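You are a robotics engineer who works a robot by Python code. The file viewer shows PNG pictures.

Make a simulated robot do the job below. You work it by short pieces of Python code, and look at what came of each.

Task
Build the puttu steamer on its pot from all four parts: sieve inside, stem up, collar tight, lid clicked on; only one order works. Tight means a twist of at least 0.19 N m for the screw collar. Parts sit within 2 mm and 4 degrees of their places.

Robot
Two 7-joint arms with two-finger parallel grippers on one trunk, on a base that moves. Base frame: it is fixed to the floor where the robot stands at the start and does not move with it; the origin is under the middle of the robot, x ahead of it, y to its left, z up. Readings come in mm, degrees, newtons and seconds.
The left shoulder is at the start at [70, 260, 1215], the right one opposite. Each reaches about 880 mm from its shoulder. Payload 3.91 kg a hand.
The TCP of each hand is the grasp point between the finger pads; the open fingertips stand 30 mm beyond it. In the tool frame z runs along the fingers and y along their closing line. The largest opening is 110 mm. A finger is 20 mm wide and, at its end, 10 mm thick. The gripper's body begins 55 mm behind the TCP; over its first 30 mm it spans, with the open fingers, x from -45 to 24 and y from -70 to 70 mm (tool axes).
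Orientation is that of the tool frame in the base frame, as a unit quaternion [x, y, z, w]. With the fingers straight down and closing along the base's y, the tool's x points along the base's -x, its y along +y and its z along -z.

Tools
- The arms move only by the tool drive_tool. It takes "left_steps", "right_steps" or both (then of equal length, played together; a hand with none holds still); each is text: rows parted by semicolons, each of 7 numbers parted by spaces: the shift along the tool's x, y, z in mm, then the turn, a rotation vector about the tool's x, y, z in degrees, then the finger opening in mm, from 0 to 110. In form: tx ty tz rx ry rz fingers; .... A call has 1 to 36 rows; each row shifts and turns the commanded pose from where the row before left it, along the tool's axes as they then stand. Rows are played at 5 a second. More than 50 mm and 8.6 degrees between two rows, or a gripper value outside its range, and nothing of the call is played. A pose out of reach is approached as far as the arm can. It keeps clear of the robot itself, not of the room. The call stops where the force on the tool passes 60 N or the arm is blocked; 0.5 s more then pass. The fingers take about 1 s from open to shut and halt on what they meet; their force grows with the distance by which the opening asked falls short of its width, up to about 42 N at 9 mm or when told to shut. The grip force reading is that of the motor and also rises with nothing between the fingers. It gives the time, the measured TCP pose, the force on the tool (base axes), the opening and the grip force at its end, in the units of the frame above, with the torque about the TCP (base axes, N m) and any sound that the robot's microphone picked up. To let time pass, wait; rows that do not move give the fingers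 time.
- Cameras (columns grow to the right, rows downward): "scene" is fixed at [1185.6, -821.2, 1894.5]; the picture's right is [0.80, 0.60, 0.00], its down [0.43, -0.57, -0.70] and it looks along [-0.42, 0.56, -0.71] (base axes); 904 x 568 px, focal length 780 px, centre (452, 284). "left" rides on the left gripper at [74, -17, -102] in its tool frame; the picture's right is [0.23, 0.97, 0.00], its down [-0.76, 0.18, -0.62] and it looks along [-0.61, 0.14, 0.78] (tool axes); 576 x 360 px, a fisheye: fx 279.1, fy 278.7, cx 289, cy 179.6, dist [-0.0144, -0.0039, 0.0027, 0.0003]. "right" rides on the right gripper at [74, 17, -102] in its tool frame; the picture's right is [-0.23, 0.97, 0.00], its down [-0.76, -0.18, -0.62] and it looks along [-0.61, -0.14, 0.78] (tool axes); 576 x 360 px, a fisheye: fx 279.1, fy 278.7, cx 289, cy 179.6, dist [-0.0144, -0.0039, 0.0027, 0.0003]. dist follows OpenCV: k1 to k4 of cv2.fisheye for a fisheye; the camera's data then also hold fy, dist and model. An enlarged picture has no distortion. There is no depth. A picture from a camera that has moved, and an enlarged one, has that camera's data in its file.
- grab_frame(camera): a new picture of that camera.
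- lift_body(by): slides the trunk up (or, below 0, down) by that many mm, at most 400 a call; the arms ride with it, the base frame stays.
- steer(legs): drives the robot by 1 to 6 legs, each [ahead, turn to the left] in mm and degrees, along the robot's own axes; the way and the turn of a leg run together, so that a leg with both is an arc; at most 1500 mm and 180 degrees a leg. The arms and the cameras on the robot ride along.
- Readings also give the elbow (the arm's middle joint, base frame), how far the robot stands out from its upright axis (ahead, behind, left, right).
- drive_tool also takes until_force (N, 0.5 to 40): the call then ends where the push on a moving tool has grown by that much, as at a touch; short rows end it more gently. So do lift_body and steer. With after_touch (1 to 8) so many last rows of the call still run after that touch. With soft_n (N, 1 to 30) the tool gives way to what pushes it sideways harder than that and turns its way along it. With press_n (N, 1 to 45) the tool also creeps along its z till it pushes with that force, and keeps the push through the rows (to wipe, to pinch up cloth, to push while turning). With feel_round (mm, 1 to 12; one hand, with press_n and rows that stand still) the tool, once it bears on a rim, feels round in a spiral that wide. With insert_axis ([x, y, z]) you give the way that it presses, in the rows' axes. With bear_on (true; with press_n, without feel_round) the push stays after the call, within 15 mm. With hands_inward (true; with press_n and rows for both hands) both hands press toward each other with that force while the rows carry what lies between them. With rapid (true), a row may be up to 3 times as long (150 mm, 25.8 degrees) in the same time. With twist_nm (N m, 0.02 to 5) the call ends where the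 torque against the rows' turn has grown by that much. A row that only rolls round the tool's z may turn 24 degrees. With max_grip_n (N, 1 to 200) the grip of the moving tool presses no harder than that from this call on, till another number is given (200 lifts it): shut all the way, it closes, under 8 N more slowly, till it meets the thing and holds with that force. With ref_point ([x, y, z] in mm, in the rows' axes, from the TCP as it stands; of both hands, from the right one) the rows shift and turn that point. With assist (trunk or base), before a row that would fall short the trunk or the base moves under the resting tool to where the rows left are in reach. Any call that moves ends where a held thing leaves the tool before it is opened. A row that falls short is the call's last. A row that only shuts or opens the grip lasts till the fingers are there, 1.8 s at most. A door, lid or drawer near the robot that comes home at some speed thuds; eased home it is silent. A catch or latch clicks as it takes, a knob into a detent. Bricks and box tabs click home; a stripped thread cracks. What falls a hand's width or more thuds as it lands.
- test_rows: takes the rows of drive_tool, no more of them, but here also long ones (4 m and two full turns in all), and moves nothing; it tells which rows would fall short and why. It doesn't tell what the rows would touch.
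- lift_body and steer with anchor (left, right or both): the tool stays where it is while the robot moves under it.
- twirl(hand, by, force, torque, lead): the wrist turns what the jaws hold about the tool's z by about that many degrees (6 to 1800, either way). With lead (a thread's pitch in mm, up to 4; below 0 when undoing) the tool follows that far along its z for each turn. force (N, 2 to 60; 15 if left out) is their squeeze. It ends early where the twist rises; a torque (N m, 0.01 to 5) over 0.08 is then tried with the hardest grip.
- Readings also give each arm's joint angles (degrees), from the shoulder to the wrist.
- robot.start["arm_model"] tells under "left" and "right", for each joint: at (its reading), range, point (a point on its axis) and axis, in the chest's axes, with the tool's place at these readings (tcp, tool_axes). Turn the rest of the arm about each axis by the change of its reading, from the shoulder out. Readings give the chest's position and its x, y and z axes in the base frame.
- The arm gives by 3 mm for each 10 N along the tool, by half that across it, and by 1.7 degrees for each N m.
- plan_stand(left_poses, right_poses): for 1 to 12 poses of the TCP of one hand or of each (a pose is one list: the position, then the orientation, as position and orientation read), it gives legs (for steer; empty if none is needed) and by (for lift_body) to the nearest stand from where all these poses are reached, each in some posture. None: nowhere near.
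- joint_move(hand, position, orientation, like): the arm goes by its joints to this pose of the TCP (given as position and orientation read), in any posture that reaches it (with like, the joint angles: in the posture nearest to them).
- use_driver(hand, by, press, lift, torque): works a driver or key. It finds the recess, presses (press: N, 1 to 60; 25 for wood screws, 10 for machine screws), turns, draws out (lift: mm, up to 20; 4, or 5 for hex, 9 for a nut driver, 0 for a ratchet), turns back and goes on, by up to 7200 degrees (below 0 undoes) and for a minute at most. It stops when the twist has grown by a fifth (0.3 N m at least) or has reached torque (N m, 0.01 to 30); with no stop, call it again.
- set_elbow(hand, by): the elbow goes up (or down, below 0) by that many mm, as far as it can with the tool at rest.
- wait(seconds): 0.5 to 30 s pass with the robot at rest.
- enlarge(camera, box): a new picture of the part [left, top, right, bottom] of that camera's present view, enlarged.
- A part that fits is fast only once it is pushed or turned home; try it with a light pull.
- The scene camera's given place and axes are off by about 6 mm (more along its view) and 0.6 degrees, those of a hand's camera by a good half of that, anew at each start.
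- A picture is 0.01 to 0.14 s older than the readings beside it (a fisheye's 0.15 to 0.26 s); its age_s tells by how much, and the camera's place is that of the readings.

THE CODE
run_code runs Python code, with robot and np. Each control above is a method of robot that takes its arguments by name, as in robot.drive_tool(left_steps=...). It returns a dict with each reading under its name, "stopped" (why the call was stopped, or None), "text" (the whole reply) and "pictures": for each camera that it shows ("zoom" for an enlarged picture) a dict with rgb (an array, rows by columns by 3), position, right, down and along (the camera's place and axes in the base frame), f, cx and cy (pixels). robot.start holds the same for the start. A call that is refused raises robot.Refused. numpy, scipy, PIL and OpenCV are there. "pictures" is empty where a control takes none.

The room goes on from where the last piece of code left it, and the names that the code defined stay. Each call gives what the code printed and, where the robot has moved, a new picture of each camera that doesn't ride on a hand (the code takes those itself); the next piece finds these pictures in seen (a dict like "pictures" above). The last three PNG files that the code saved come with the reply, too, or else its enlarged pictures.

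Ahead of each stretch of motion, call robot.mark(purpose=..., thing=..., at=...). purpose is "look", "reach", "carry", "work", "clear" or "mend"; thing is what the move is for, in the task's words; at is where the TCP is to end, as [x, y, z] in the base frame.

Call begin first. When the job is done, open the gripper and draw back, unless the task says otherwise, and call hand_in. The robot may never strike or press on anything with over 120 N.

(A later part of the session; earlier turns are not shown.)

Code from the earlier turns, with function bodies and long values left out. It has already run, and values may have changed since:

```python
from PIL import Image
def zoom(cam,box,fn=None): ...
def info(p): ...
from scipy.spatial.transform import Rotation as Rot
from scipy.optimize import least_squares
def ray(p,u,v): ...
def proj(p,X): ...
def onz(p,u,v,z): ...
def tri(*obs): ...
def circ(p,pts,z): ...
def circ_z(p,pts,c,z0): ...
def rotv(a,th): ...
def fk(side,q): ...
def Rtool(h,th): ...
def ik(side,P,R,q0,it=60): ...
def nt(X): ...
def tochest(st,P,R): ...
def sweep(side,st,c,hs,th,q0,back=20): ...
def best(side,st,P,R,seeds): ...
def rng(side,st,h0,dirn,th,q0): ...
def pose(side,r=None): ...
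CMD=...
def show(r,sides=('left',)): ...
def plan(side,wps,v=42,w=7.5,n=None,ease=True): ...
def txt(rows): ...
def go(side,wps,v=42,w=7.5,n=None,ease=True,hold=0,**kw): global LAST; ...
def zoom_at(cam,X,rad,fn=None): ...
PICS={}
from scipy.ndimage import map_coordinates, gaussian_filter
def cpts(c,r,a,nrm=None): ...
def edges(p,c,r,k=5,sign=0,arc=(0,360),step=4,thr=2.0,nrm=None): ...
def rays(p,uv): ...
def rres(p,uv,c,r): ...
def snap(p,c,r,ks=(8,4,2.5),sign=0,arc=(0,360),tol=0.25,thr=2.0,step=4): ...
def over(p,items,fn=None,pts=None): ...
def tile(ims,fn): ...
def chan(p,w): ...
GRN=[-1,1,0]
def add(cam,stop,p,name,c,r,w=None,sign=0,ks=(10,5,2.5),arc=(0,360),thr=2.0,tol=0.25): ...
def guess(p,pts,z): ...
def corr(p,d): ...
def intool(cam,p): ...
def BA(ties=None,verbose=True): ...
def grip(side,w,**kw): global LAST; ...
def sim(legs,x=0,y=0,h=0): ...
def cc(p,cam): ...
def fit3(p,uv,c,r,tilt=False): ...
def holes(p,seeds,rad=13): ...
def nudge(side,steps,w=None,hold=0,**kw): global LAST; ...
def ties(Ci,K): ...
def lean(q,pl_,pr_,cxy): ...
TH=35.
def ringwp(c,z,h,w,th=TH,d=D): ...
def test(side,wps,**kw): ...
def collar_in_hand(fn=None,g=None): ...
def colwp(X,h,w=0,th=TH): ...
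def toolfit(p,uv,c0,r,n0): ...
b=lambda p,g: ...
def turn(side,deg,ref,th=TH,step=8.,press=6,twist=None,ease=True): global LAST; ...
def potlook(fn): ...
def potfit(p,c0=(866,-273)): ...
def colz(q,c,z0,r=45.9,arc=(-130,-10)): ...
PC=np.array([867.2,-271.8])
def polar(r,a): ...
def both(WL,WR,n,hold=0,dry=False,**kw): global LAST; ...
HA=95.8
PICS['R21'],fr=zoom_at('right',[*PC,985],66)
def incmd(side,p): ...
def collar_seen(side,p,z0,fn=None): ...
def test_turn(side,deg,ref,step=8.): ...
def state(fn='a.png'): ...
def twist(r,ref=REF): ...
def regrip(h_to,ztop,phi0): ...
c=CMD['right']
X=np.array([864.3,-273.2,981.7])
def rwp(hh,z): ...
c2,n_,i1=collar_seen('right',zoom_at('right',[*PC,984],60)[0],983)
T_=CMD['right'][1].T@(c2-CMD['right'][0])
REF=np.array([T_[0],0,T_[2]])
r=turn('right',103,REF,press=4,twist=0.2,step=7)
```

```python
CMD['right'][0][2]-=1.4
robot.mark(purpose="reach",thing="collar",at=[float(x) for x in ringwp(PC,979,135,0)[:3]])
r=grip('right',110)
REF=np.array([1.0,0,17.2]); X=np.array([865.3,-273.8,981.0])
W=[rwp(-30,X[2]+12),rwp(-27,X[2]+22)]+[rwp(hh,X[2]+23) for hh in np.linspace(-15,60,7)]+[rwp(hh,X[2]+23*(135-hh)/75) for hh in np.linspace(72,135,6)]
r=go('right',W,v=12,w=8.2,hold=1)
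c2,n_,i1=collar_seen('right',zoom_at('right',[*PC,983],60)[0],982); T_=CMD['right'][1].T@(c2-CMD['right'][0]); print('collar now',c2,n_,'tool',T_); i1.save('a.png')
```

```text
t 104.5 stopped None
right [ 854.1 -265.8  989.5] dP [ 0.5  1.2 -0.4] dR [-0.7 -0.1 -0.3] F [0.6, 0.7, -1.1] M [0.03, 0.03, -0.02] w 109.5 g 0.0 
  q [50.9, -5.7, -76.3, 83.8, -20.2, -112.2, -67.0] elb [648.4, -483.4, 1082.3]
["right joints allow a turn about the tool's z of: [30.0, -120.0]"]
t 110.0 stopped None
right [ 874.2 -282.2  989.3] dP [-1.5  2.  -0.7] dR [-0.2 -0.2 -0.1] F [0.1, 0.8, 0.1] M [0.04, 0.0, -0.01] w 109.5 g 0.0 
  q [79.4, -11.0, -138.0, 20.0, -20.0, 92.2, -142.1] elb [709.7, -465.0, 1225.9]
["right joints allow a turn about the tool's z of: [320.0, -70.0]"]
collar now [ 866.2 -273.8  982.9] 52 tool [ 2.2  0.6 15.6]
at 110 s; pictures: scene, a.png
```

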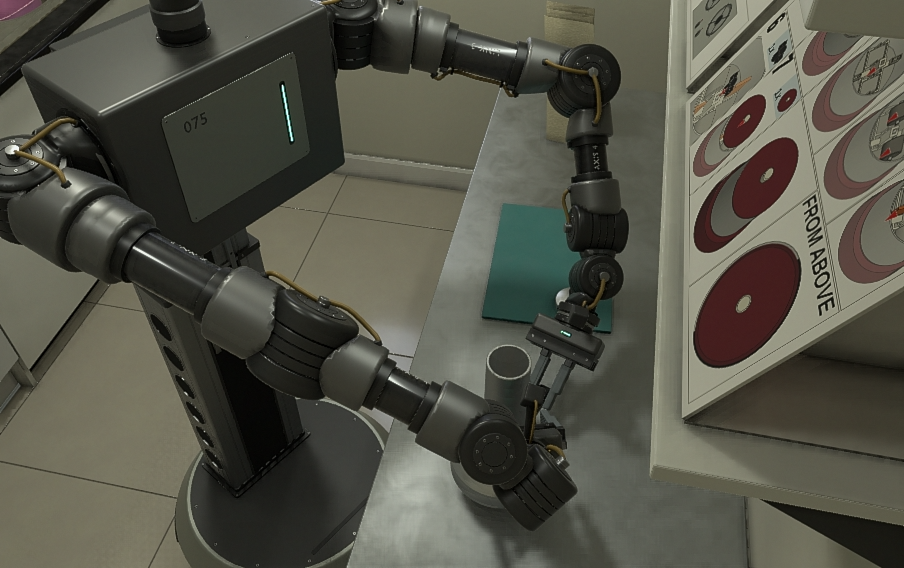

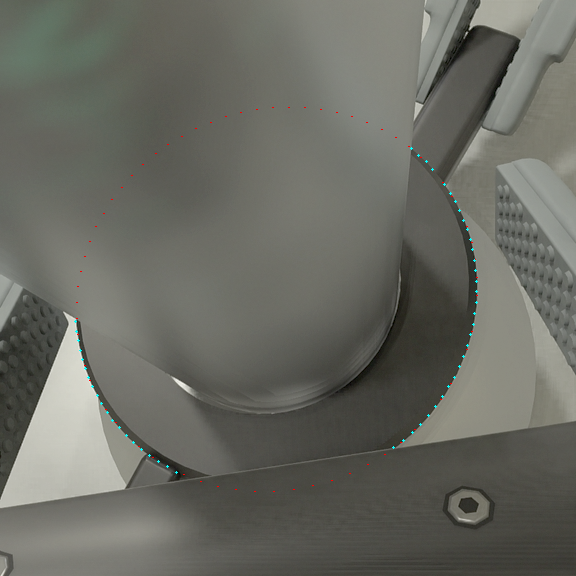

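```python
robot.mark(purpose="work",thing="collar",at=[float(x) for x in ringwp(PC,978,-30,0)[:3]])
r=grip('right',0)
REF=np.array([T_[0],0,T_[2]])
r=turn('right',165,REF,press=4,twist=0.2,step=5.5); show(r,('left',))
twist(r,REF); PICS['S25']=state()
```

```text
t 111.1 stopped None
right [ 874.3 -281.9  989.2] dP [-1.4  2.3 -0.8] dR [-0.2 -0.2 -0.1] F [0.0, -0.2, 1.0] M [0.04, -0.04, 0.02] w 90.1 g 42.4 
  q [79.2, -11.1, -138.1, 19.5, -19.6, 92.5, -141.8] elb [710.9, -462.2, 1227.0]
["right joints allow a turn about the tool's z of: [320.0, -70.0]"]
t 117.3 stopped stopped in row 28 (right hand): the torque grew by the amount asked; the commanded pose is now the measured one
right [ 852.1 -271.8  988.6] dP [ 0.2  0.  -1.4] dR [-0.1 -0.5 -0. ] F [-0.7, -0.2, -0.3] M [0.0, -0.01, -0.21] w 90.0 g 41.2 
  q [54.0, 4.4, -84.8, 97.0, -10.6, -98.2, -80.8] elb [657.6, -553.0, 1090.6]
["right joints allow a turn about the tool's z of: [310.0, -130.0]", 'stopped in row 28 (right hand): the torque grew by the amount asked; the commanded pose is now the measured one']
turned -144.9 ring at [ 866.  -274.2  981.6]
t 117.3 stopped stopped in row 28 (right hand): the torque grew by the amount asked; the commanded pose is now the measured one
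left [ 853.7 -136.2  910.6] dP [ 2.  -0.5 -1.4] dR [-0.3 -0.1 -0.8] F [-0.8, -1.9, 0.5] M [0.0, -0.04, -0.03] w 21.8 g 42.2 
  q [78.0, 39.4, -125.4, 85.6, 1.1, 24.1, -117.1] elb [687.6, 190.3, 1232.5]
["right joints allow a turn about the tool's z of: [310.0, -130.0]", 'stopped in row 28 (right hand): the torque grew by the amount asked; the commanded pose is now the measured one']
twist on right -0.206 on left 0.104
pot [ 866.4 -272.8  909.2] 84 collar bottom 960.59 49
at 117 s; pictures: scene, a.png
```

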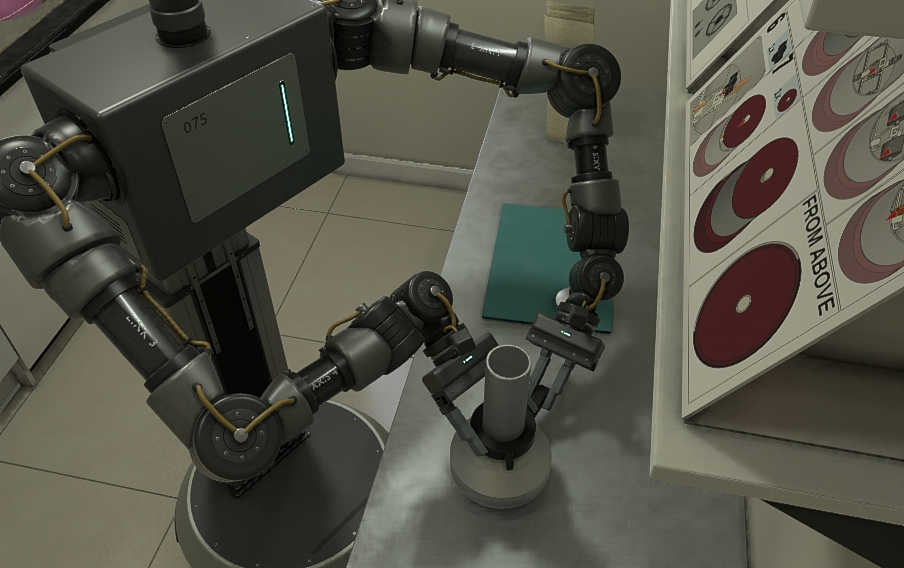

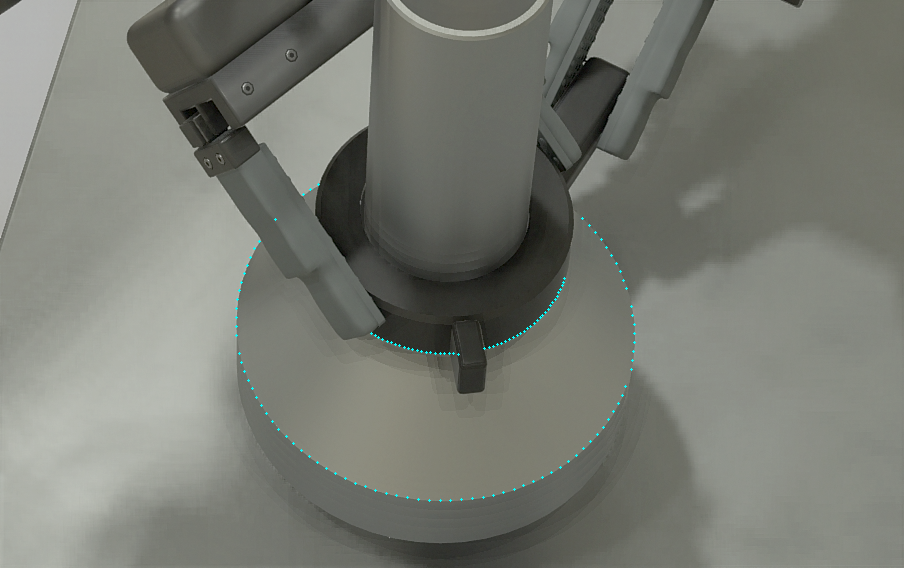

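```python
up=Rtool(0,TH).T@np.array([0,0,1.])
def tw(r):
    P,R=pose('right',r); a=R@REF/1000; F=np.array(r['right_contact_force']); M=np.array(r['right_moment'])
    X_=P/1000+a; Pl=np.array(r['left_position'])/1000
    return (M-np.cross(a,F))[2],(np.array(r['left_moment'])+np.cross(Pl-X_,r['left_contact_force']))[2], np.degrees(np.arctan2(R[0,1],-R[1,1]))
tot=0; step=1.2
for i in range(8):
    rows=[np.r_[0,0,0,-up*step/2,0]]*2+[np.zeros(7)]*3
    r=robot.drive_tool(right_steps=txt(rows),ref_point=[float(x) for x in REF]); LAST=r; tot+=step
    t_=tw(r); print(round(tot,1),np.round(t_,3).tolist(),r['right_contact_force'],r['stopped'],[l for l in r['text'].split('\n') if 'sound' in l or 'heard' in l])
    if t_[0]>0.28 or r['stopped']: break
    step=1.0 if t_[0]>0.12 else 1.5
PICS['S26']=state()
```

```text
1.2 [0.24, -0.353, -10.466] [-0.9, 0.2, 0.4] None []
2.2 [0.315, -0.404, -11.188] [-0.3, -1.0, 0.5] None []
pot [ 866.4 -272.7  909.2] 83 collar bottom 960.6 50
at 119 s; pictures: scene, a.png
```

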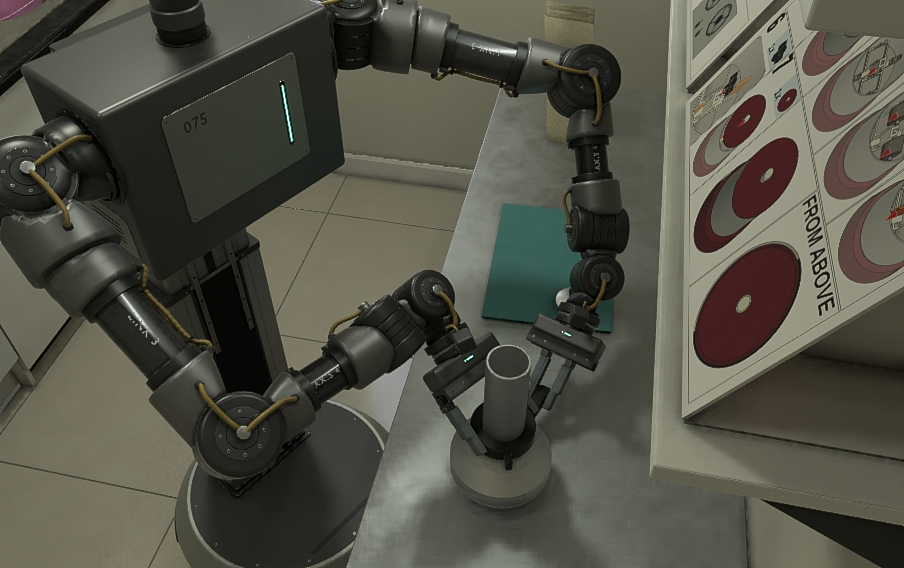

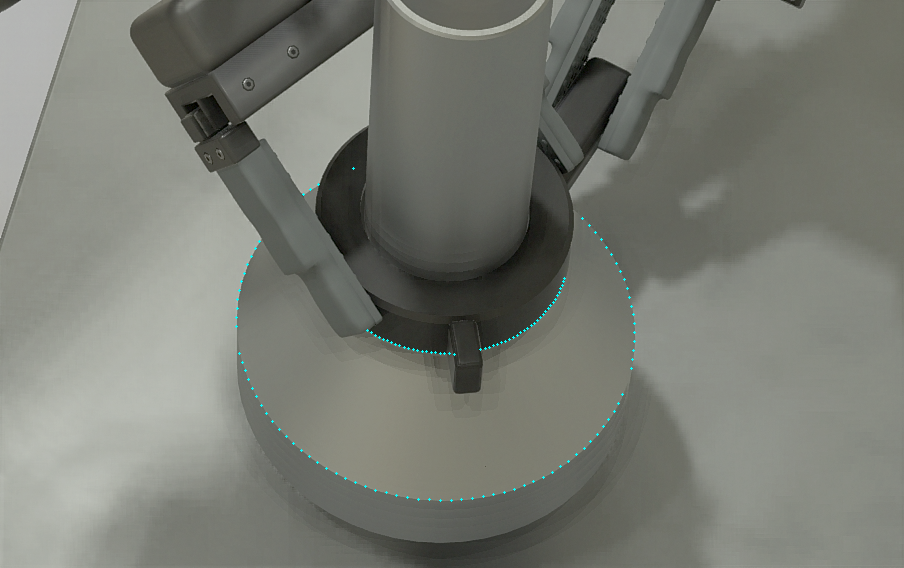

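```python
c=CMD['right']; X=c[0]+c[1]@REF; c[2]-=tot; c[1]=Rtool(c[2],TH); c[0]=X-c[1]@REF; c[0][2]=988.6; print(c[0],c[2])
PC=np.array([866.4,-272.7])
robot.mark(purpose="clear",thing="collar and pot handle",at=[725,-330,1050])
r=robot.drive_tool(left_steps="0 0 0 0 0 0 50",right_steps="0 0 0 0 0 0 110"); LAST=r; CMD['left'][4]=50; CMD['right'][4]=110; show(r,('left','right'))
hr=c[2]
WR=[ringwp(polar(25,hr+180),1000,hr,110),ringwp(polar(85,hr+184),1015,hr+6,110),ringwp(polar(150,210),1035,25,110)]
WL=[ringwp(polar(140,HA),935,HA-180,50),(825,-40,985,-66,58,50),(788,70,985,-46,85,50),(781.5,85.8,950,-40,90,48)]
Qa,Qb=both(WL,WR,14,dry=True); print(np.c_[Qa,Qb])
```

```text
[ 852.  -271.3  988.6] -12.059447841360264
t 120.2 stopped None
left [ 853.3 -136.2  911. ] dP [ 1.6 -0.5 -1. ] dR [-0.3 -0.  -1.2] F [-0.1, 0.7, 0.1] M [-0.01, 0.03, 0.0] w 50.0 g 0.1 
  q [78.0, 39.3, -125.5, 85.3, 1.0, 24.5, -117.2] elb [687.1, 186.7, 1230.6]
right [ 852.4 -270.   987.2] dP [ 0.4  1.3 -1.4] dR [-0.1 -0.6  0.4] F [0.9, -0.2, -0.7] M [0.01, -0.03, -0.03] w 109.9 g 0.0 
  q [53.9, 3.5, -84.7, 96.0, -10.1, -99.5, -80.2] elb [660.5, -545.1, 1093.6]
["left joints allow a turn about the tool's z of: [60.0, -320.0]", "right joints allow a turn about the tool's z of: [310.0, -130.0]"]
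max steps [(27, np.float64(8.1)), (25, np.float64(4.6))]
every row is in reach
[[ 851.4 -127.5  929.8  -84.2   35.    50.   844.7 -268.7  996.9  -12.1
    35.   110. ]
 [ 849.9 -111.2  951.6  -84.    35.3   50.   828.5 -264.5 1010.2  -12.1
    35.   110. ]
 [ 846.1  -95.4  964.3  -81.6   38.2   50.   807.4 -261.9 1017.4  -11.2
    35.   110. ]
 [ 840.5  -79.7  974.3  -77.4   43.5   50.   783.2 -259.9 1022.5   -8.9
    35.   110. ]
 [ 834.   -63.7  981.2  -72.4   49.9   50.   766.2 -259.1 1026.4   -6.1
    35.   110. ]
 [ 827.4  -46.9  984.7  -67.6   56.    50.   757.  -260.6 1029.9   -3.4
    35.   110. ]
 [ 821.2  -28.4  985.   -63.8   61.    50.   748.5 -265.4 1033.3   -0.4
    35.   110. ]
 [ 814.3   -7.4  985.   -60.2   66.2   50.   741.  -273.3 1036.5    3.
    35.   110. ]
 [ 807.1   14.7  985.   -56.7   71.3   50.   734.5 -284.  1039.4    6.6
    35.   110. ]
 [ 799.9   36.5  985.   -53.2   76.4   50.   729.2 -297.5 1042.    10.6
    35.   110. ]
 [ 793.1   56.2  985.   -49.4   81.3   50.   725.2 -313.5 1044.    14.9
    35.   110. ]
 [ 787.1   72.4  984.   -45.3   85.7   49.9  722.7 -331.9 1045.5   19.5
    35.   110. ]
 [ 783.2   81.9  962.6  -41.7   88.7   48.7  721.8 -347.1 1046.3   23.2
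    35.   110. ]
 [ 781.5   85.8  950.   -40.    90.    48.   721.6 -354.6 1046.5   25.
    35.   110. ]]
at 120 s; pictures: scene
```

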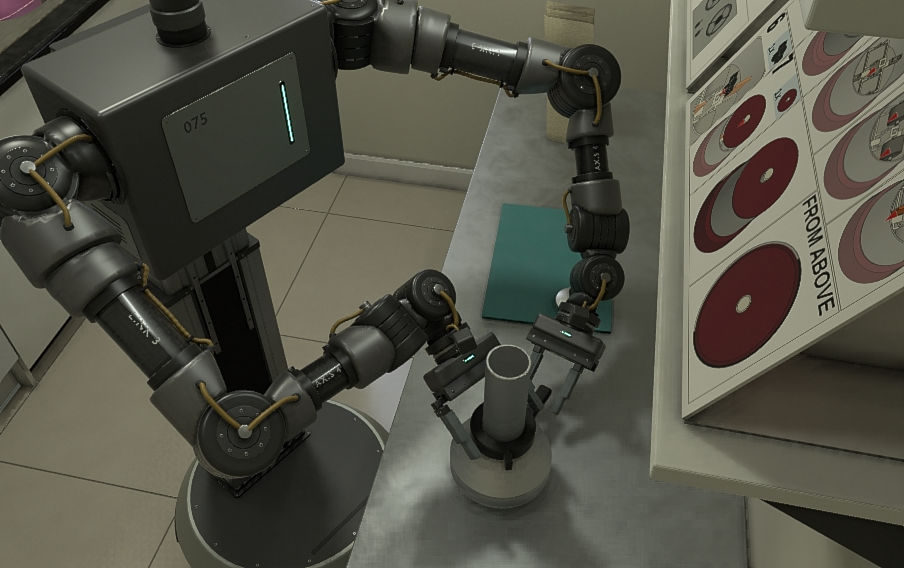

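```python
robot.mark(purpose="reach",thing="lid",at=[782,86,914])
r=both(WL,WR,15,hold=2)
PICS['L27'],f=zoom_at('left',[781.7,85.9,885],46); q=incmd('left',PICS['L27']); q['rgb']=np.array(b(q,0.7))
over(q,[([781.7,85.9,873.5],33.2),([781.7,85.9,899.1],10)],'a.png')
PICS['S27']=zoom('scene',[435,335,575,515]); b(PICS['S27'],0.7).save('b.png')
```

```text
max steps [(26, np.float64(7.5)), (23, np.float64(4.3))]
t 123.7 stopped None
left [786.2  86.4 947. ] dP [ 4.7  0.6 -3. ] dR [-0.2 -0.3 -0.8] F [-0.8, 0.0, 1.0] M [0.02, -0.01, 0.01] w 48.0 g 0.1 
  q [97.0, 50.5, -124.6, 105.1, -60.3, -3.0, -75.1] elb [652.0, 244.2, 1331.6]
right [ 719.8 -354.  1045.1] dP [-1.8  0.6 -1.4] dR [-0.1 -0.3  0.3] F [0.3, 0.4, 1.4] M [0.01, 0.01, 0.0] w 109.9 g 0.1 
  q [44.6, 31.5, -82.9, 139.5, 8.8, -84.5, -122.9] elb [579.5, -720.3, 1076.1]
["left joints allow a turn about the tool's z of: [100.0, -250.0]", "right joints allow a turn about the tool's z of: [210.0, -110.0]"]
at 124 s; pictures: scene, a.png, b.png
```

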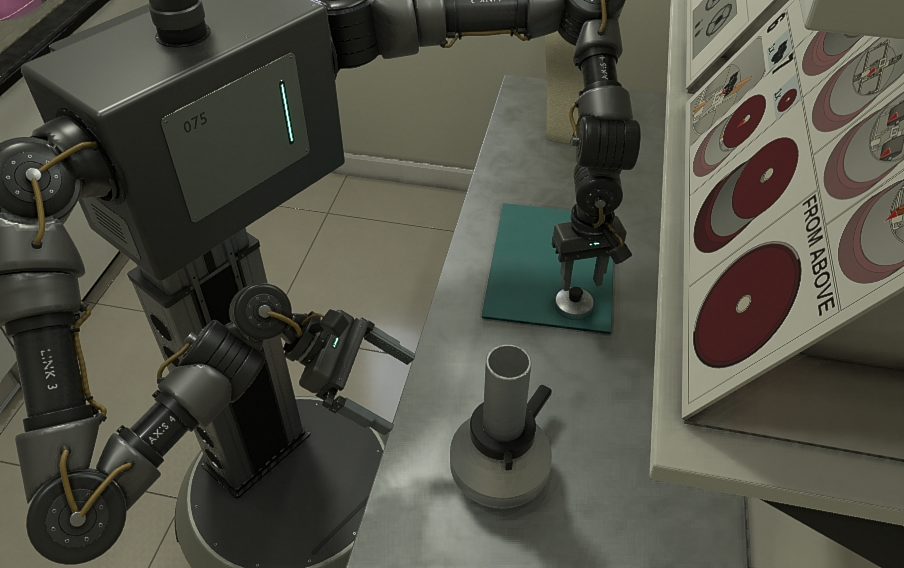

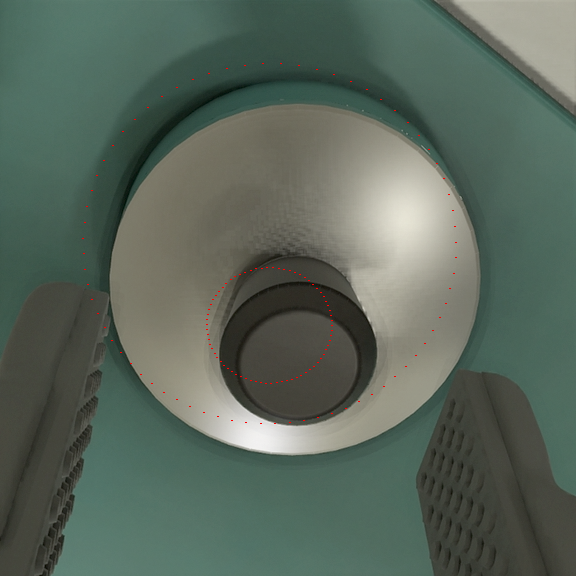

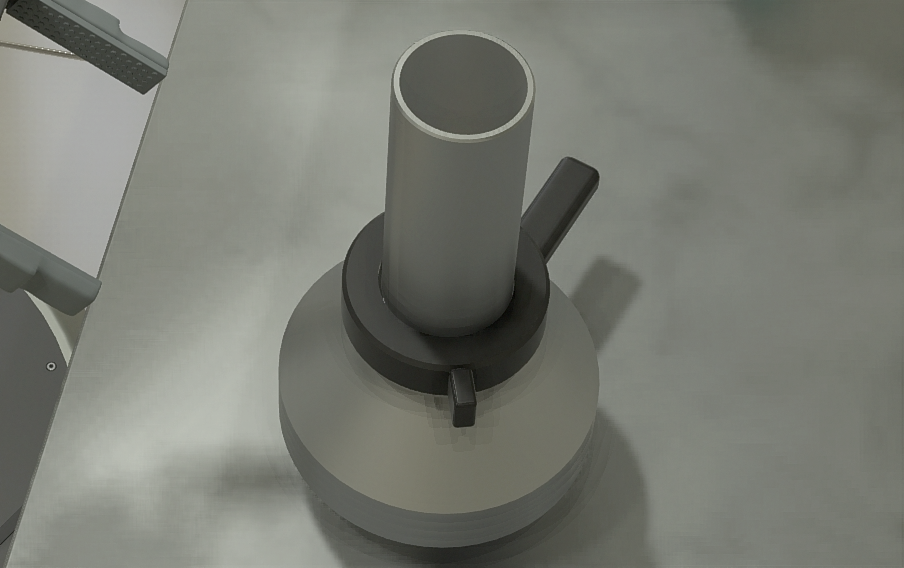

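```python
P_,R_=pose('left'); CMD['left'][0]=P_-[0.7,0,0]; CMD['left'][1]=Rot.from_rotvec(np.radians([-0.2,-0.15,-0.8])).as_matrix()@Rtool(-40,90); CMD['left'][2]=-40.8
q=incmd('left',PICS['L27']); q['rgb']=np.array(b(q,0.7))
uv,c,r_=snap(chan(q,GRN),*guess(q,[(110,280),(165,148),(300,104),(430,160),(480,280),(290,455)],873.5),(4,3,2),1,thr=1.5); x,e=fit3(q,uv,c,33.15); print('lid edge',c,r_,x,e,len(uv))
print('knob top',circ(q,[(238,365),(298,310),(358,368),(298,420)],x[2]+25.6), circ(q,[(220,355),(298,281),(377,358),(298,425)],x[2]+22.5))
over(q,[(x,33.15),(x+[0,0,25.6],10),(x+[0,0,22.5],12.9)],'a.png',[uv]); LIDC=x
```

```text
lid edge [779.1  84.7 873.5] 33.204335395857676 [779.3  84.7 873.8] 0.032631941052908515 90
knob top (array([779. ,  84.6,   9.7]), 0.08) (array([779.2,  84.4,  12.8]), 0.06)
at 124 s; pictures: a.png
```

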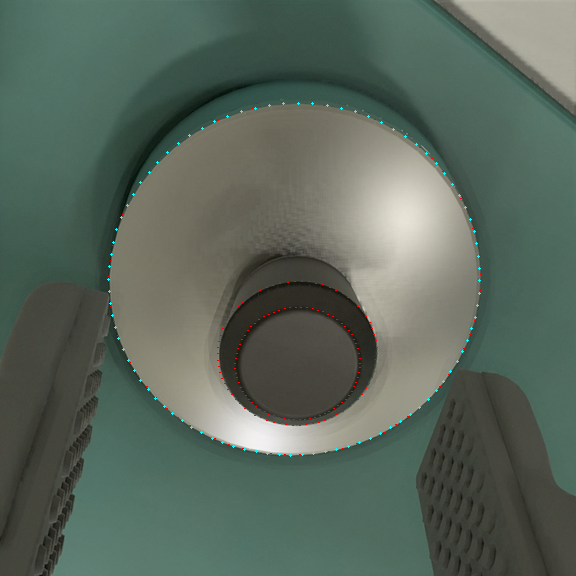

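```python
r=go('left',[(779.4,84.7,930,-40.8,90,44),(779.2,84.6,913.8,-40.8,90,40)],v=9,hold=1)
def lid_in_hand(g,fn=None):
    p,f=zoom_at('left',CMD['left'][0]+CMD['left'][1]@g,44); q=incmd('left',p); q['rgb']=np.array(b(q,0.7)); return p,q
p,q=lid_in_hand(np.array([0,0,40.]))
uv,c,r_=snap(chan(q,GRN),CMD['left'][0]-[0,0,40],33.15,(20,8,3,2),1,thr=1.5); x,e=fit3(q,uv,c,33.15); LID_T=CMD['left'][1].T@(x-CMD['left'][0]); print(x,e,len(uv),'tool',LID_T)
over(q,[(x,33.15)],'a.png',[uv])
if abs(LID_T[0])<3 and abs(LID_T[1])<3 and e<0.15:
    r=grip('left',0)
    p,q=lid_in_hand(LID_T); uv,c,r_=snap(chan(q,GRN),x,33.15,(12,5,2),1,thr=1.5); x,e=fit3(q,uv,c,33.15); LID_T=CMD['left'][1].T@(x-CMD['left'][0]); print(x,e,len(uv),'tool',LID_T)
    x2,e=fit3(q,uv,c,33.15,True); print(x2[:3],np.degrees(x2[3:]),e)
    over(q,[(x,33.15)],'b.png',[uv]); PICS['L28']=p; UV28=uv
```

```text
t 125.8 stopped None
left [780.4  84.9 911.7] dP [ 1.2  0.3 -2.1] dR [-0.1  0.  -0.1] F [-0.2, 0.0, 0.0] M [0.01, 0.05, 0.02] w 40.1 g 0.1 
  q [91.8, 49.6, -123.6, 103.3, -58.3, -5.9, -76.1] elb [659.5, 241.9, 1304.4]
["left joints allow a turn about the tool's z of: [100.0, -250.0]"]
[778.6  85.3 875.4] 0.029063996552800026 65 tool [-0.9 -0.2 38.4]
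t 126.6 stopped None
left [780.7  85.1 912.1] dP [ 1.5  0.5 -1.7] dR [-0.1  0.  -0.1] F [0.5, -0.5, 0.3] M [-0.02, -0.02, 0.0] w 23.9 g 42.0 
  q [91.9, 49.6, -123.6, 103.3, -58.3, -5.9, -76.1] elb [659.5, 241.9, 1304.4]
["left joints allow a turn about the tool's z of: [100.0, -250.0]"]
[778.7  85.1 875.3] 0.03247422007105314 67 tool [-0.7 -0.1 38.5]
[778.7  85.1 875.2] [ 0.  -0.1] 0.03194720272696407
at 127 s; pictures: scene, a.png, b.png
```

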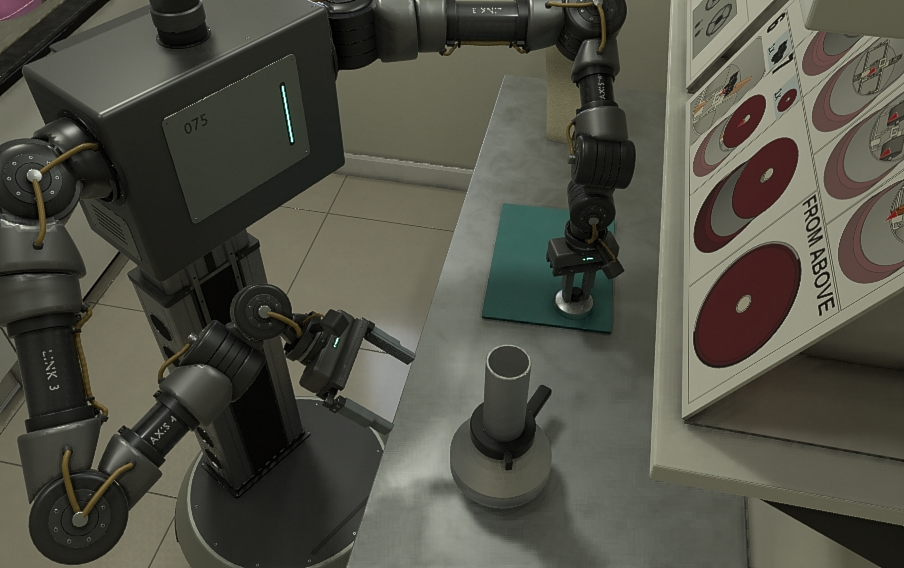

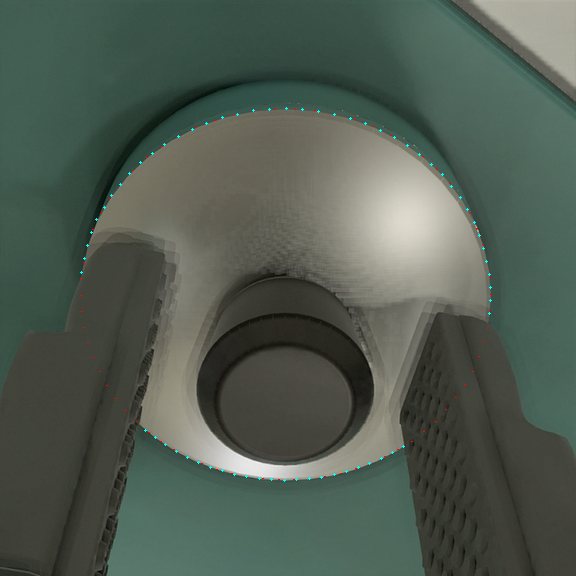

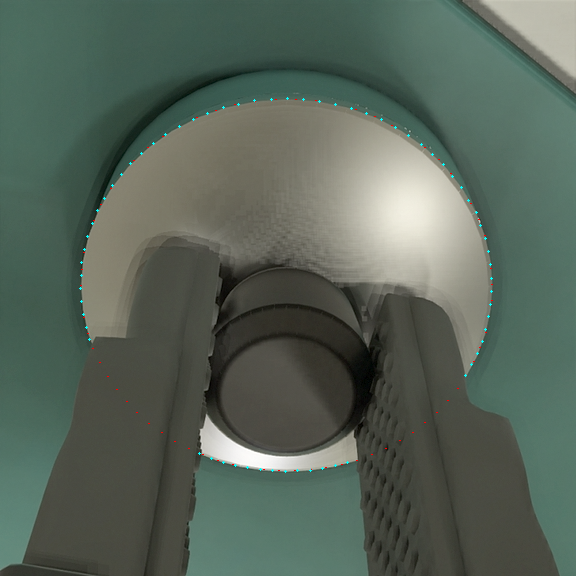

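```python
PICS['S28_top']=zoom('scene',[478,338,538,388]); qs=cc(PICS['S28_top'],'scene')
uvT,c,r_=snap(qs,[866.5,-272.7,1118.5],25.7,(15,6,2),1); print('tube top',c,r_,len(uvT)); TT=c.copy()
T=TT+[0,0,7+16]-Rtool(20,90)@LID_T; T[:2]-=[1.2,0.3]; print(T)
c=CMD['left'][0]
W=[(c[0],c[1],950,-40,90,0),(795,-30,1085,-18,90,0),(838,-185,1200,8,90,0),(T[0],T[1],1203,20,90,0),(T[0],T[1],T[2]+1,20,90,0)]
Q=test('left',W,v=38)
robot.mark(purpose="carry",thing="lid",at=[float(T[0]),float(T[1]),float(T[2]-20)])
r=go('left',W,v=38,hold=2)
PICS['L29'],f=zoom_at('left',[*TT[:2],1128],48); b(PICS['L29'],0.7).save('a.png')
PICS['S29']=zoom('scene',[470,325,550,400]); b(PICS['S29'],0.7).save('b.png')
PICS['R29'],fr=zoom_at('right',[*TT[:2],1128],60); b(fr,0.7).resize((1152,720),Image.LANCZOS).save('c.png')
```

```text
tube top [ 867.  -272.1 1118.5] 25.8330572873996 90
[ 866.5 -272.2 1180. ]
16 every row is in reach
t 130.7 stopped None
left [ 867.7 -271.7 1183.3] dP [1.2 0.5 2.3] dR [-0.5 -0.1  0. ] F [-0.3, -0.4, 0.7] M [-0.03, -0.01, 0.02] w 23.6 g 41.8 
  q [118.2, -2.0, -116.5, 74.4, -70.7, 34.3, 8.9] elb [715.9, -79.8, 1482.3]
["left joints allow a turn about the tool's z of: [200.0, -170.0]"]
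Traceback (most recent call last):
  File "code71", line 11, in <module>
    PICS['R29'],fr=zoom_at('right',[*TT[:2],1128],60); b(fr,0.7).resize((1152,720),Image.LANCZOS).save('c.png')
                   ~~~~~~~^^^^^^^^^^^^^^^^^^^^^^^^^^^
  File "code11", line 43, in zoom_at
    return zoom(cam,b,fn),p
           ~~~~^^^^^^^^^^
  File "code3", line 2, in zoom
    z=robot.enlarge(camera=cam, box=box)
Refused: -61 is not a number from 0 to 360
at 131 s; pictures: scene, a.png, b.png
```

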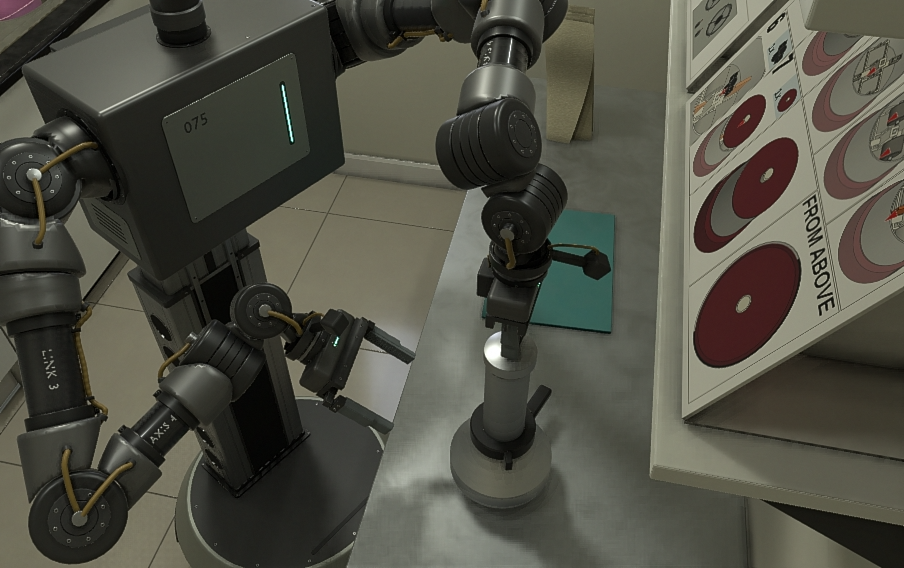

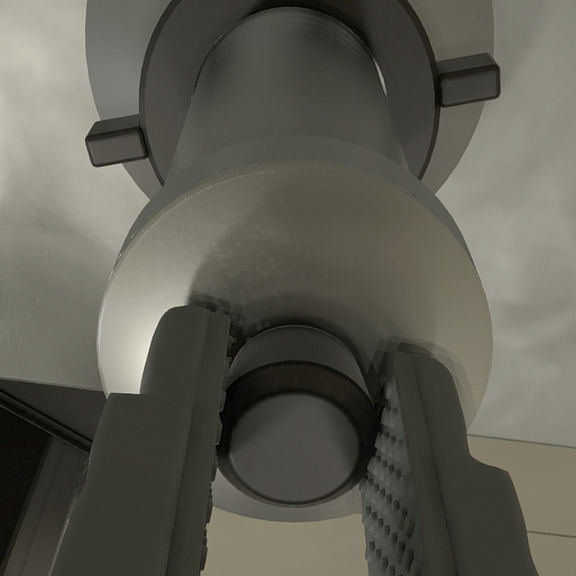

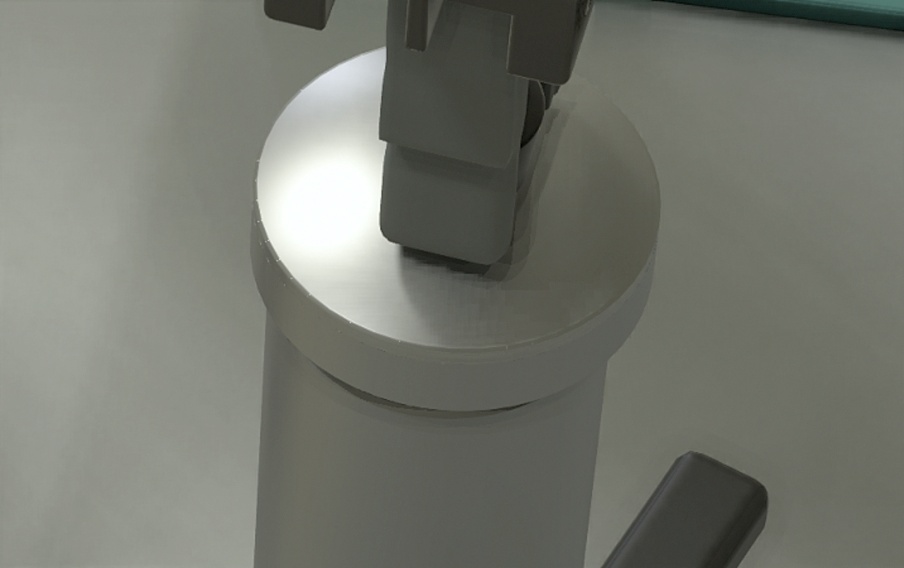

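```python
def outline(q,a,b_,k=4):
    im=gaussian_filter(np.array(b(q,0.7)).astype(float).mean(2),0.8); a=np.array(a,float); b_=np.array(b_,float); t=(b_-a)/np.linalg.norm(b_-a); n_=np.array([t[1],-t[0]])
    s=np.arange(-k,k+.01,0.25); out=[]
    for u in np.linspace(0,1,25):
        xy=a+(b_-a)*u+s[:,None]*n_; pr=map_coordinates(im,[xy[:,1],xy[:,0]],order=1); g=abs(pr[4:]-pr[:-4]); i=np.argmax(g); out.append((u,s[2:-2][i]))
    out=np.array(out); f=least_squares(lambda x:x[0]+x[1]*out[:,0]-out[:,1],[0,0],loss='cauchy',f_scale=0.3).x
    return a+f[0]*n_, b_+(f[0]+f[1])*n_
def axis_from(q,lines,X,r):
    o=np.array(q['position']); ns=[]
    for a,b_ in lines:
        a,b_=outline(q,a,b_); n_=np.cross(ray(q,*a)[1],ray(q,*b_)[1]); n_/=np.linalg.norm(n_); n_*=np.sign(n_@(X-o)); ns.append(n_)
    ns=np.array(ns); return np.linalg.solve(ns[:,:2],r+ns@o-ns[:,2]*X[2]),ns
P_,R_=pose('left'); sv=CMD['left']; CMD['left']=[P_,R_]+sv[2:]; q=incmd('left',PICS['L29']); CMD['left']=sv
lid=P_+R_@LID_T; print('lid edge centre',lid)
ax,ns=axis_from(q,[((192,100),(169,172)),((387,98),(407,165))],np.array([*TT[:2],1050]),28.6); print('tube axis by hand cam',ax,np.round(ns,3))
q['rgb']=np.array(b(q,0.7))
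uv=edges(q,lid,33.15,3,0,(-70,110),thr=1.0); x,e=fit3(q,uv,lid,33.15); print('lid now',x,e)
pc,_=zoom_at('left',[*TT[:2],975],62); sv=CMD['left']; CMD['left']=[P_,R_]+sv[2:]; qc=incmd('left',pc); CMD['left']=sv; qc['rgb']=np.array(b(qc,0.6))
uvc,c,r_=snap(qc,[*PC,979.7],45.9,(14,6,2.5),1,arc=(-110,150),thr=2.5); print('collar',c,r_,fit3(qc,uvc,c,45.9))
qs=cc(PICS['S29'],'scene'); qs['rgb']=np.array(b(qs,0.7))
uvs,c,r_=snap(qs,*guess(qs,[(257,185),(290,100),(380,48),(660,210),(470,348),(330,318),(610,290)],lid[2]),(4,3,2),-1,thr=1.0); print('scene lid',c,r_,len(uvs))
ax,ns=axis_from(qs,[((265,330),(254,560)),((606,375),(587,560))],np.array([*TT[:2],1090]),28.6); print('scene tube',ax,np.round(ns,3))
tile([over(q,[(lid,33.15)],pts=[uv]),over(qc,[],pts=[uvc])],'a.png'); over(qs,[(c,r_),(TT,28.6),(c-[0,0,16],33.1)],'b.png',[uvs])
```

```text
lid edge centre [ 867.1 -272.2 1144.8]
tube axis by hand cam [ 866.1 -271.9] [[ 0.2 -1.   0. ]
 [-0.8  0.6  0. ]]
lid now [ 867.1 -272.2 1144.5] 0.09113507641573614
collar [ 864.4 -273.3  979.7] 46.261107400181544 (array([ 864.9, -272.9,  982.1]), 0.029737269131527688)
scene lid [ 869.6 -274.1 1144.8] 32.78045768751655 57
scene tube [ 871.9 -280.4] [[ 0.8  0.5 -0. ]
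 [-0.9 -0.5  0. ]]
at 131 s; pictures: a.png, b.png
```

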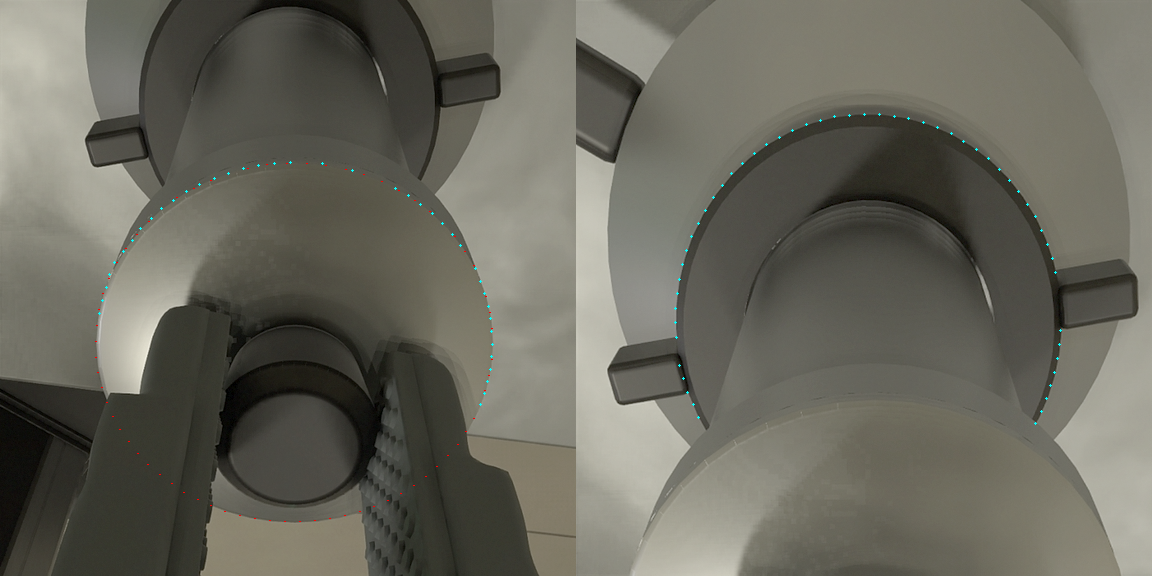

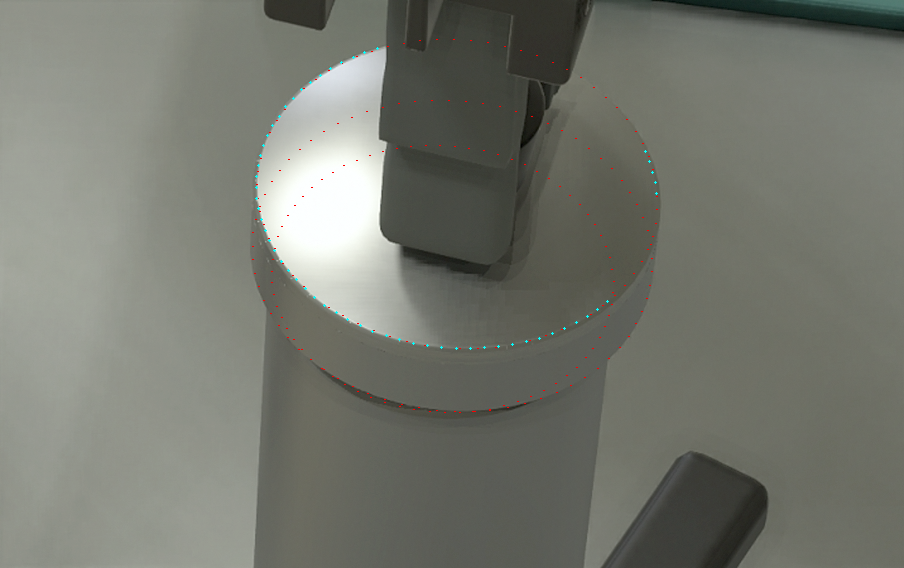

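```python
z0=pose('left')[0][2]
r=nudge('left',[(-1.0,0,-1.5),(-0.6,0,-2),(0,0,-2),(0,0,-1.5)]+[(0,0,-1.2)]*16,until_force=4)
print(z0-r['left_position'][2])
PICS['L30'],f=zoom_at('left',[*TT[:2],1122],48); b(PICS['L30'],0.7).save('a.png')
PICS['S30']=zoom('scene',[470,325,550,400]); b(PICS['S30'],0.7).save('b.png')
```

```text
t 134.5 stopped stopped in row 16 (left hand): the force on the tool changed by as much as was asked; the commanded pose now lies on the row's line, as far along as the tool got
left [ 866.7 -272.  1163.5] dP [1.8 0.2 8.7] dR [-0.5 -0.1  0. ] F [-0.3, 0.3, 1.6] M [-0.01, 0.03, -0.01] w 23.6 g 41.9 
  q [116.3, -1.5, -116.2, 76.0, -69.9, 31.9, 10.3] elb [720.3, -74.1, 1470.0]
["left joints allow a turn about the tool's z of: [200.0, -160.0]", "stopped in row 16 (left hand): the force on the tool changed by as much as was asked; the commanded pose now lies on the row's line, as far along as the tool got"]
19.799999999999955
at 134 s; pictures: scene, a.png, b.png
```

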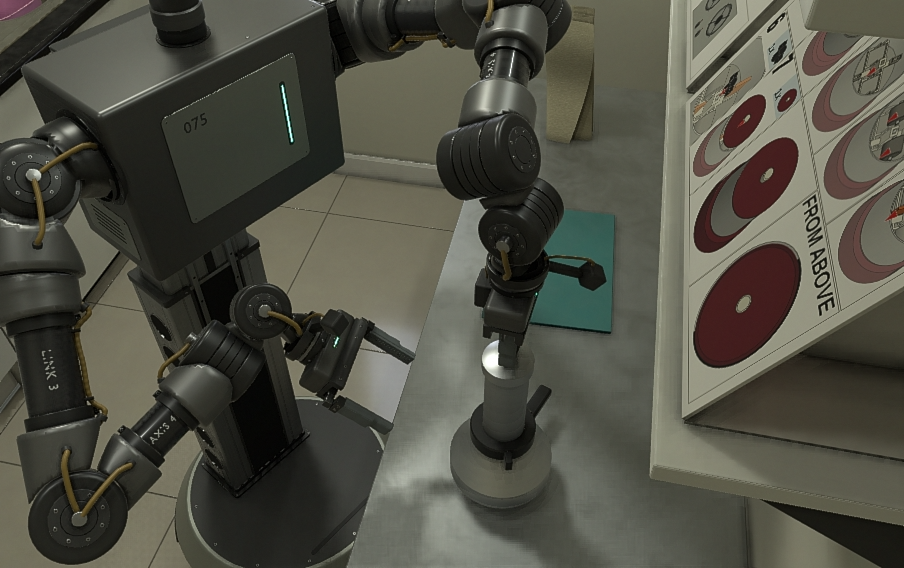

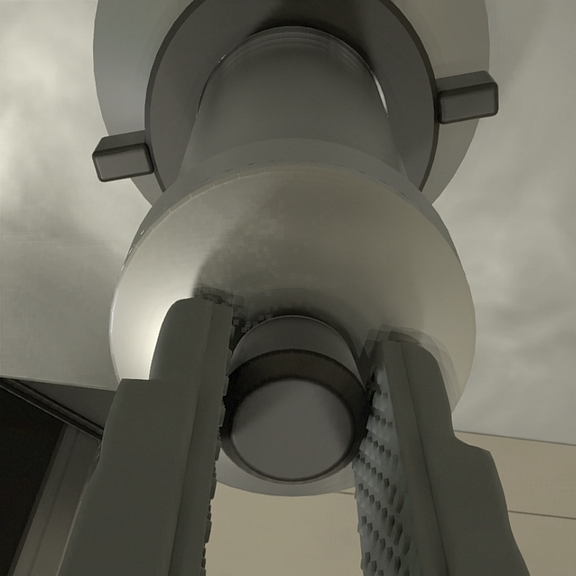

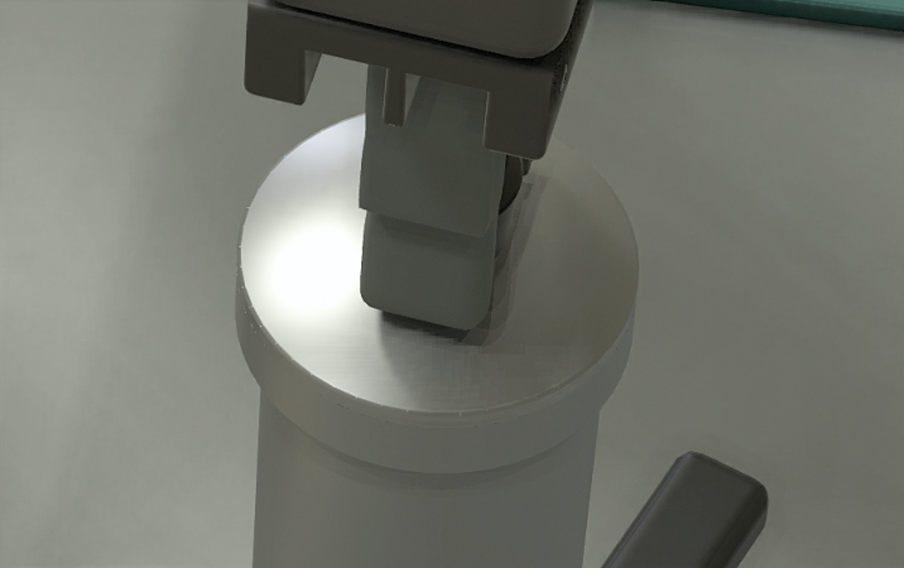

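```python
robot.mark(purpose="work",thing="lid",at=[866,-272,1160])
r=robot.drive_tool(left_steps=txt([np.zeros(7)]*9),press_n=25); LAST=r; CMD['left'][0][2]=1163.5; show(r); 
PICS['S31']=zoom('scene',[470,325,550,400]); b(PICS['S31'],0.7).save('b.png')
def lidz(p,z0):
    q=cc(p,'scene'); q['rgb']=np.array(b(q,0.7)); uv,c,r_=snap(q,[*TT[:2],z0],32.8,(14,5,2),-1,thr=1.0)
    f=least_squares(lambda x:rres(q,uv,[TT[0]+0.86*x[1],TT[1]+0.5*x[1],x[0]],x[2]),[z0,0,32.8],loss='cauchy',f_scale=0.15); return f.x
print(lidz(PICS['S29'],1141.5),lidz(PICS['S30'],1122),lidz(PICS['S31'],1120))
```

```text
t 136.7 stopped None
left [ 865.4 -271.4 1161.9] dP [ 0.5  0.8 -1.6] dR [-0.6 -0.7  0.1] F [4.0, -0.2, 24.1] M [0.01, -0.06, -0.01] w 23.6 g 42.2 
  q [116.0, -1.2, -116.0, 76.2, -69.6, 31.0, 10.5] elb [720.6, -72.4, 1468.7]
["left joints allow a turn about the tool's z of: [200.0, -160.0]", 'heard: snap']
[1141.1    1.3   32.9] [1123.8   -1.    32.8] [1122.4   -1.    32.9]
at 137 s; pictures: scene, b.png
```

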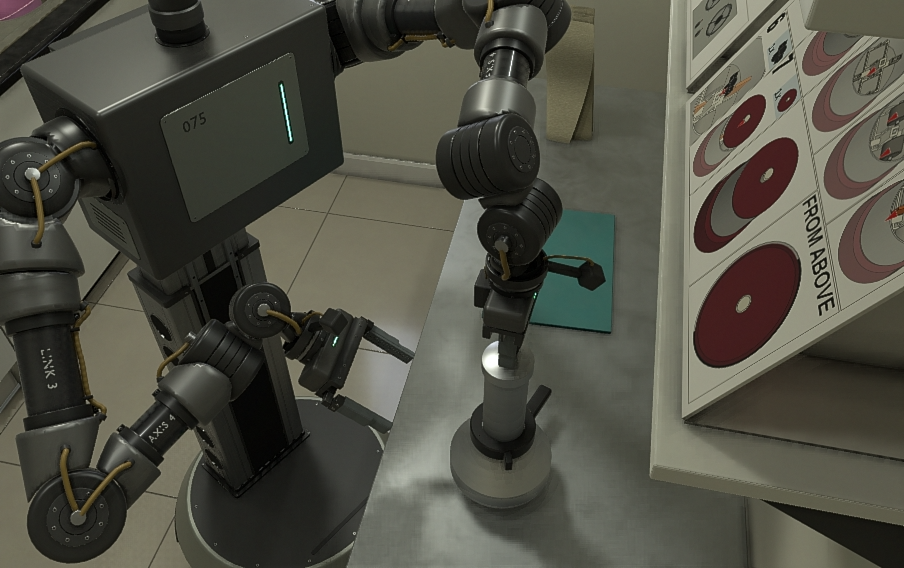

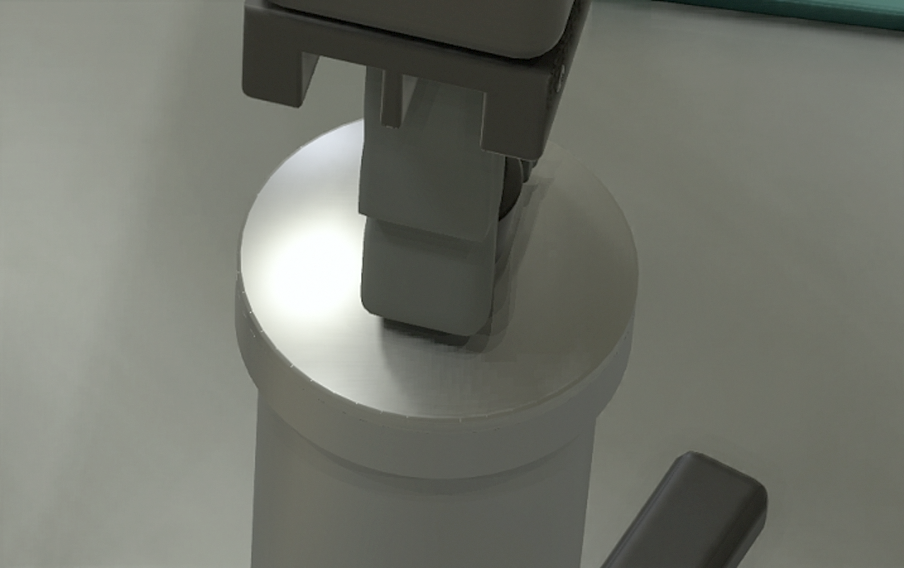

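```python
def up_(d,n=2):
    r=robot.drive_tool(left_steps=txt([np.r_[0,0,-d/n,0,0,0,0]]*n+[np.zeros(7)]*3)); print(d,r['left_position'],r['left_contact_force'],r['stopped'],[l for l in r['text'].split('\n') if 'heard' in l]); return r
r=up_(6.0,3); F=r['left_contact_force'][2]
for i in range(3):
    if F<-2.3: break
    r=up_(float(np.clip((F+3.2)*0.3,0.4,3))); F=r['left_contact_force'][2]
LAST=r
PICS['S32']=zoom('scene',[470,325,550,400]); b(PICS['S32'],0.7).save('b.png'); print(lidz(PICS['S32'],1122))
```

```text
6.0 [865.6, -271.3, 1161.9] [2.8, 0.3, 11.5] None []
3.0 [866.6, -272.2, 1162.0] [0.2, 0.3, 4.1] None []
2.19 [866.4, -271.9, 1162.0] [-0.2, -0.7, 3.1] None []
1.8900000000000001 [866.6, -270.9, 1162.0] [0.2, -1.8, -1.6] None []
[1122.4    0.    32.9]
at 141 s; pictures: scene, b.png
```

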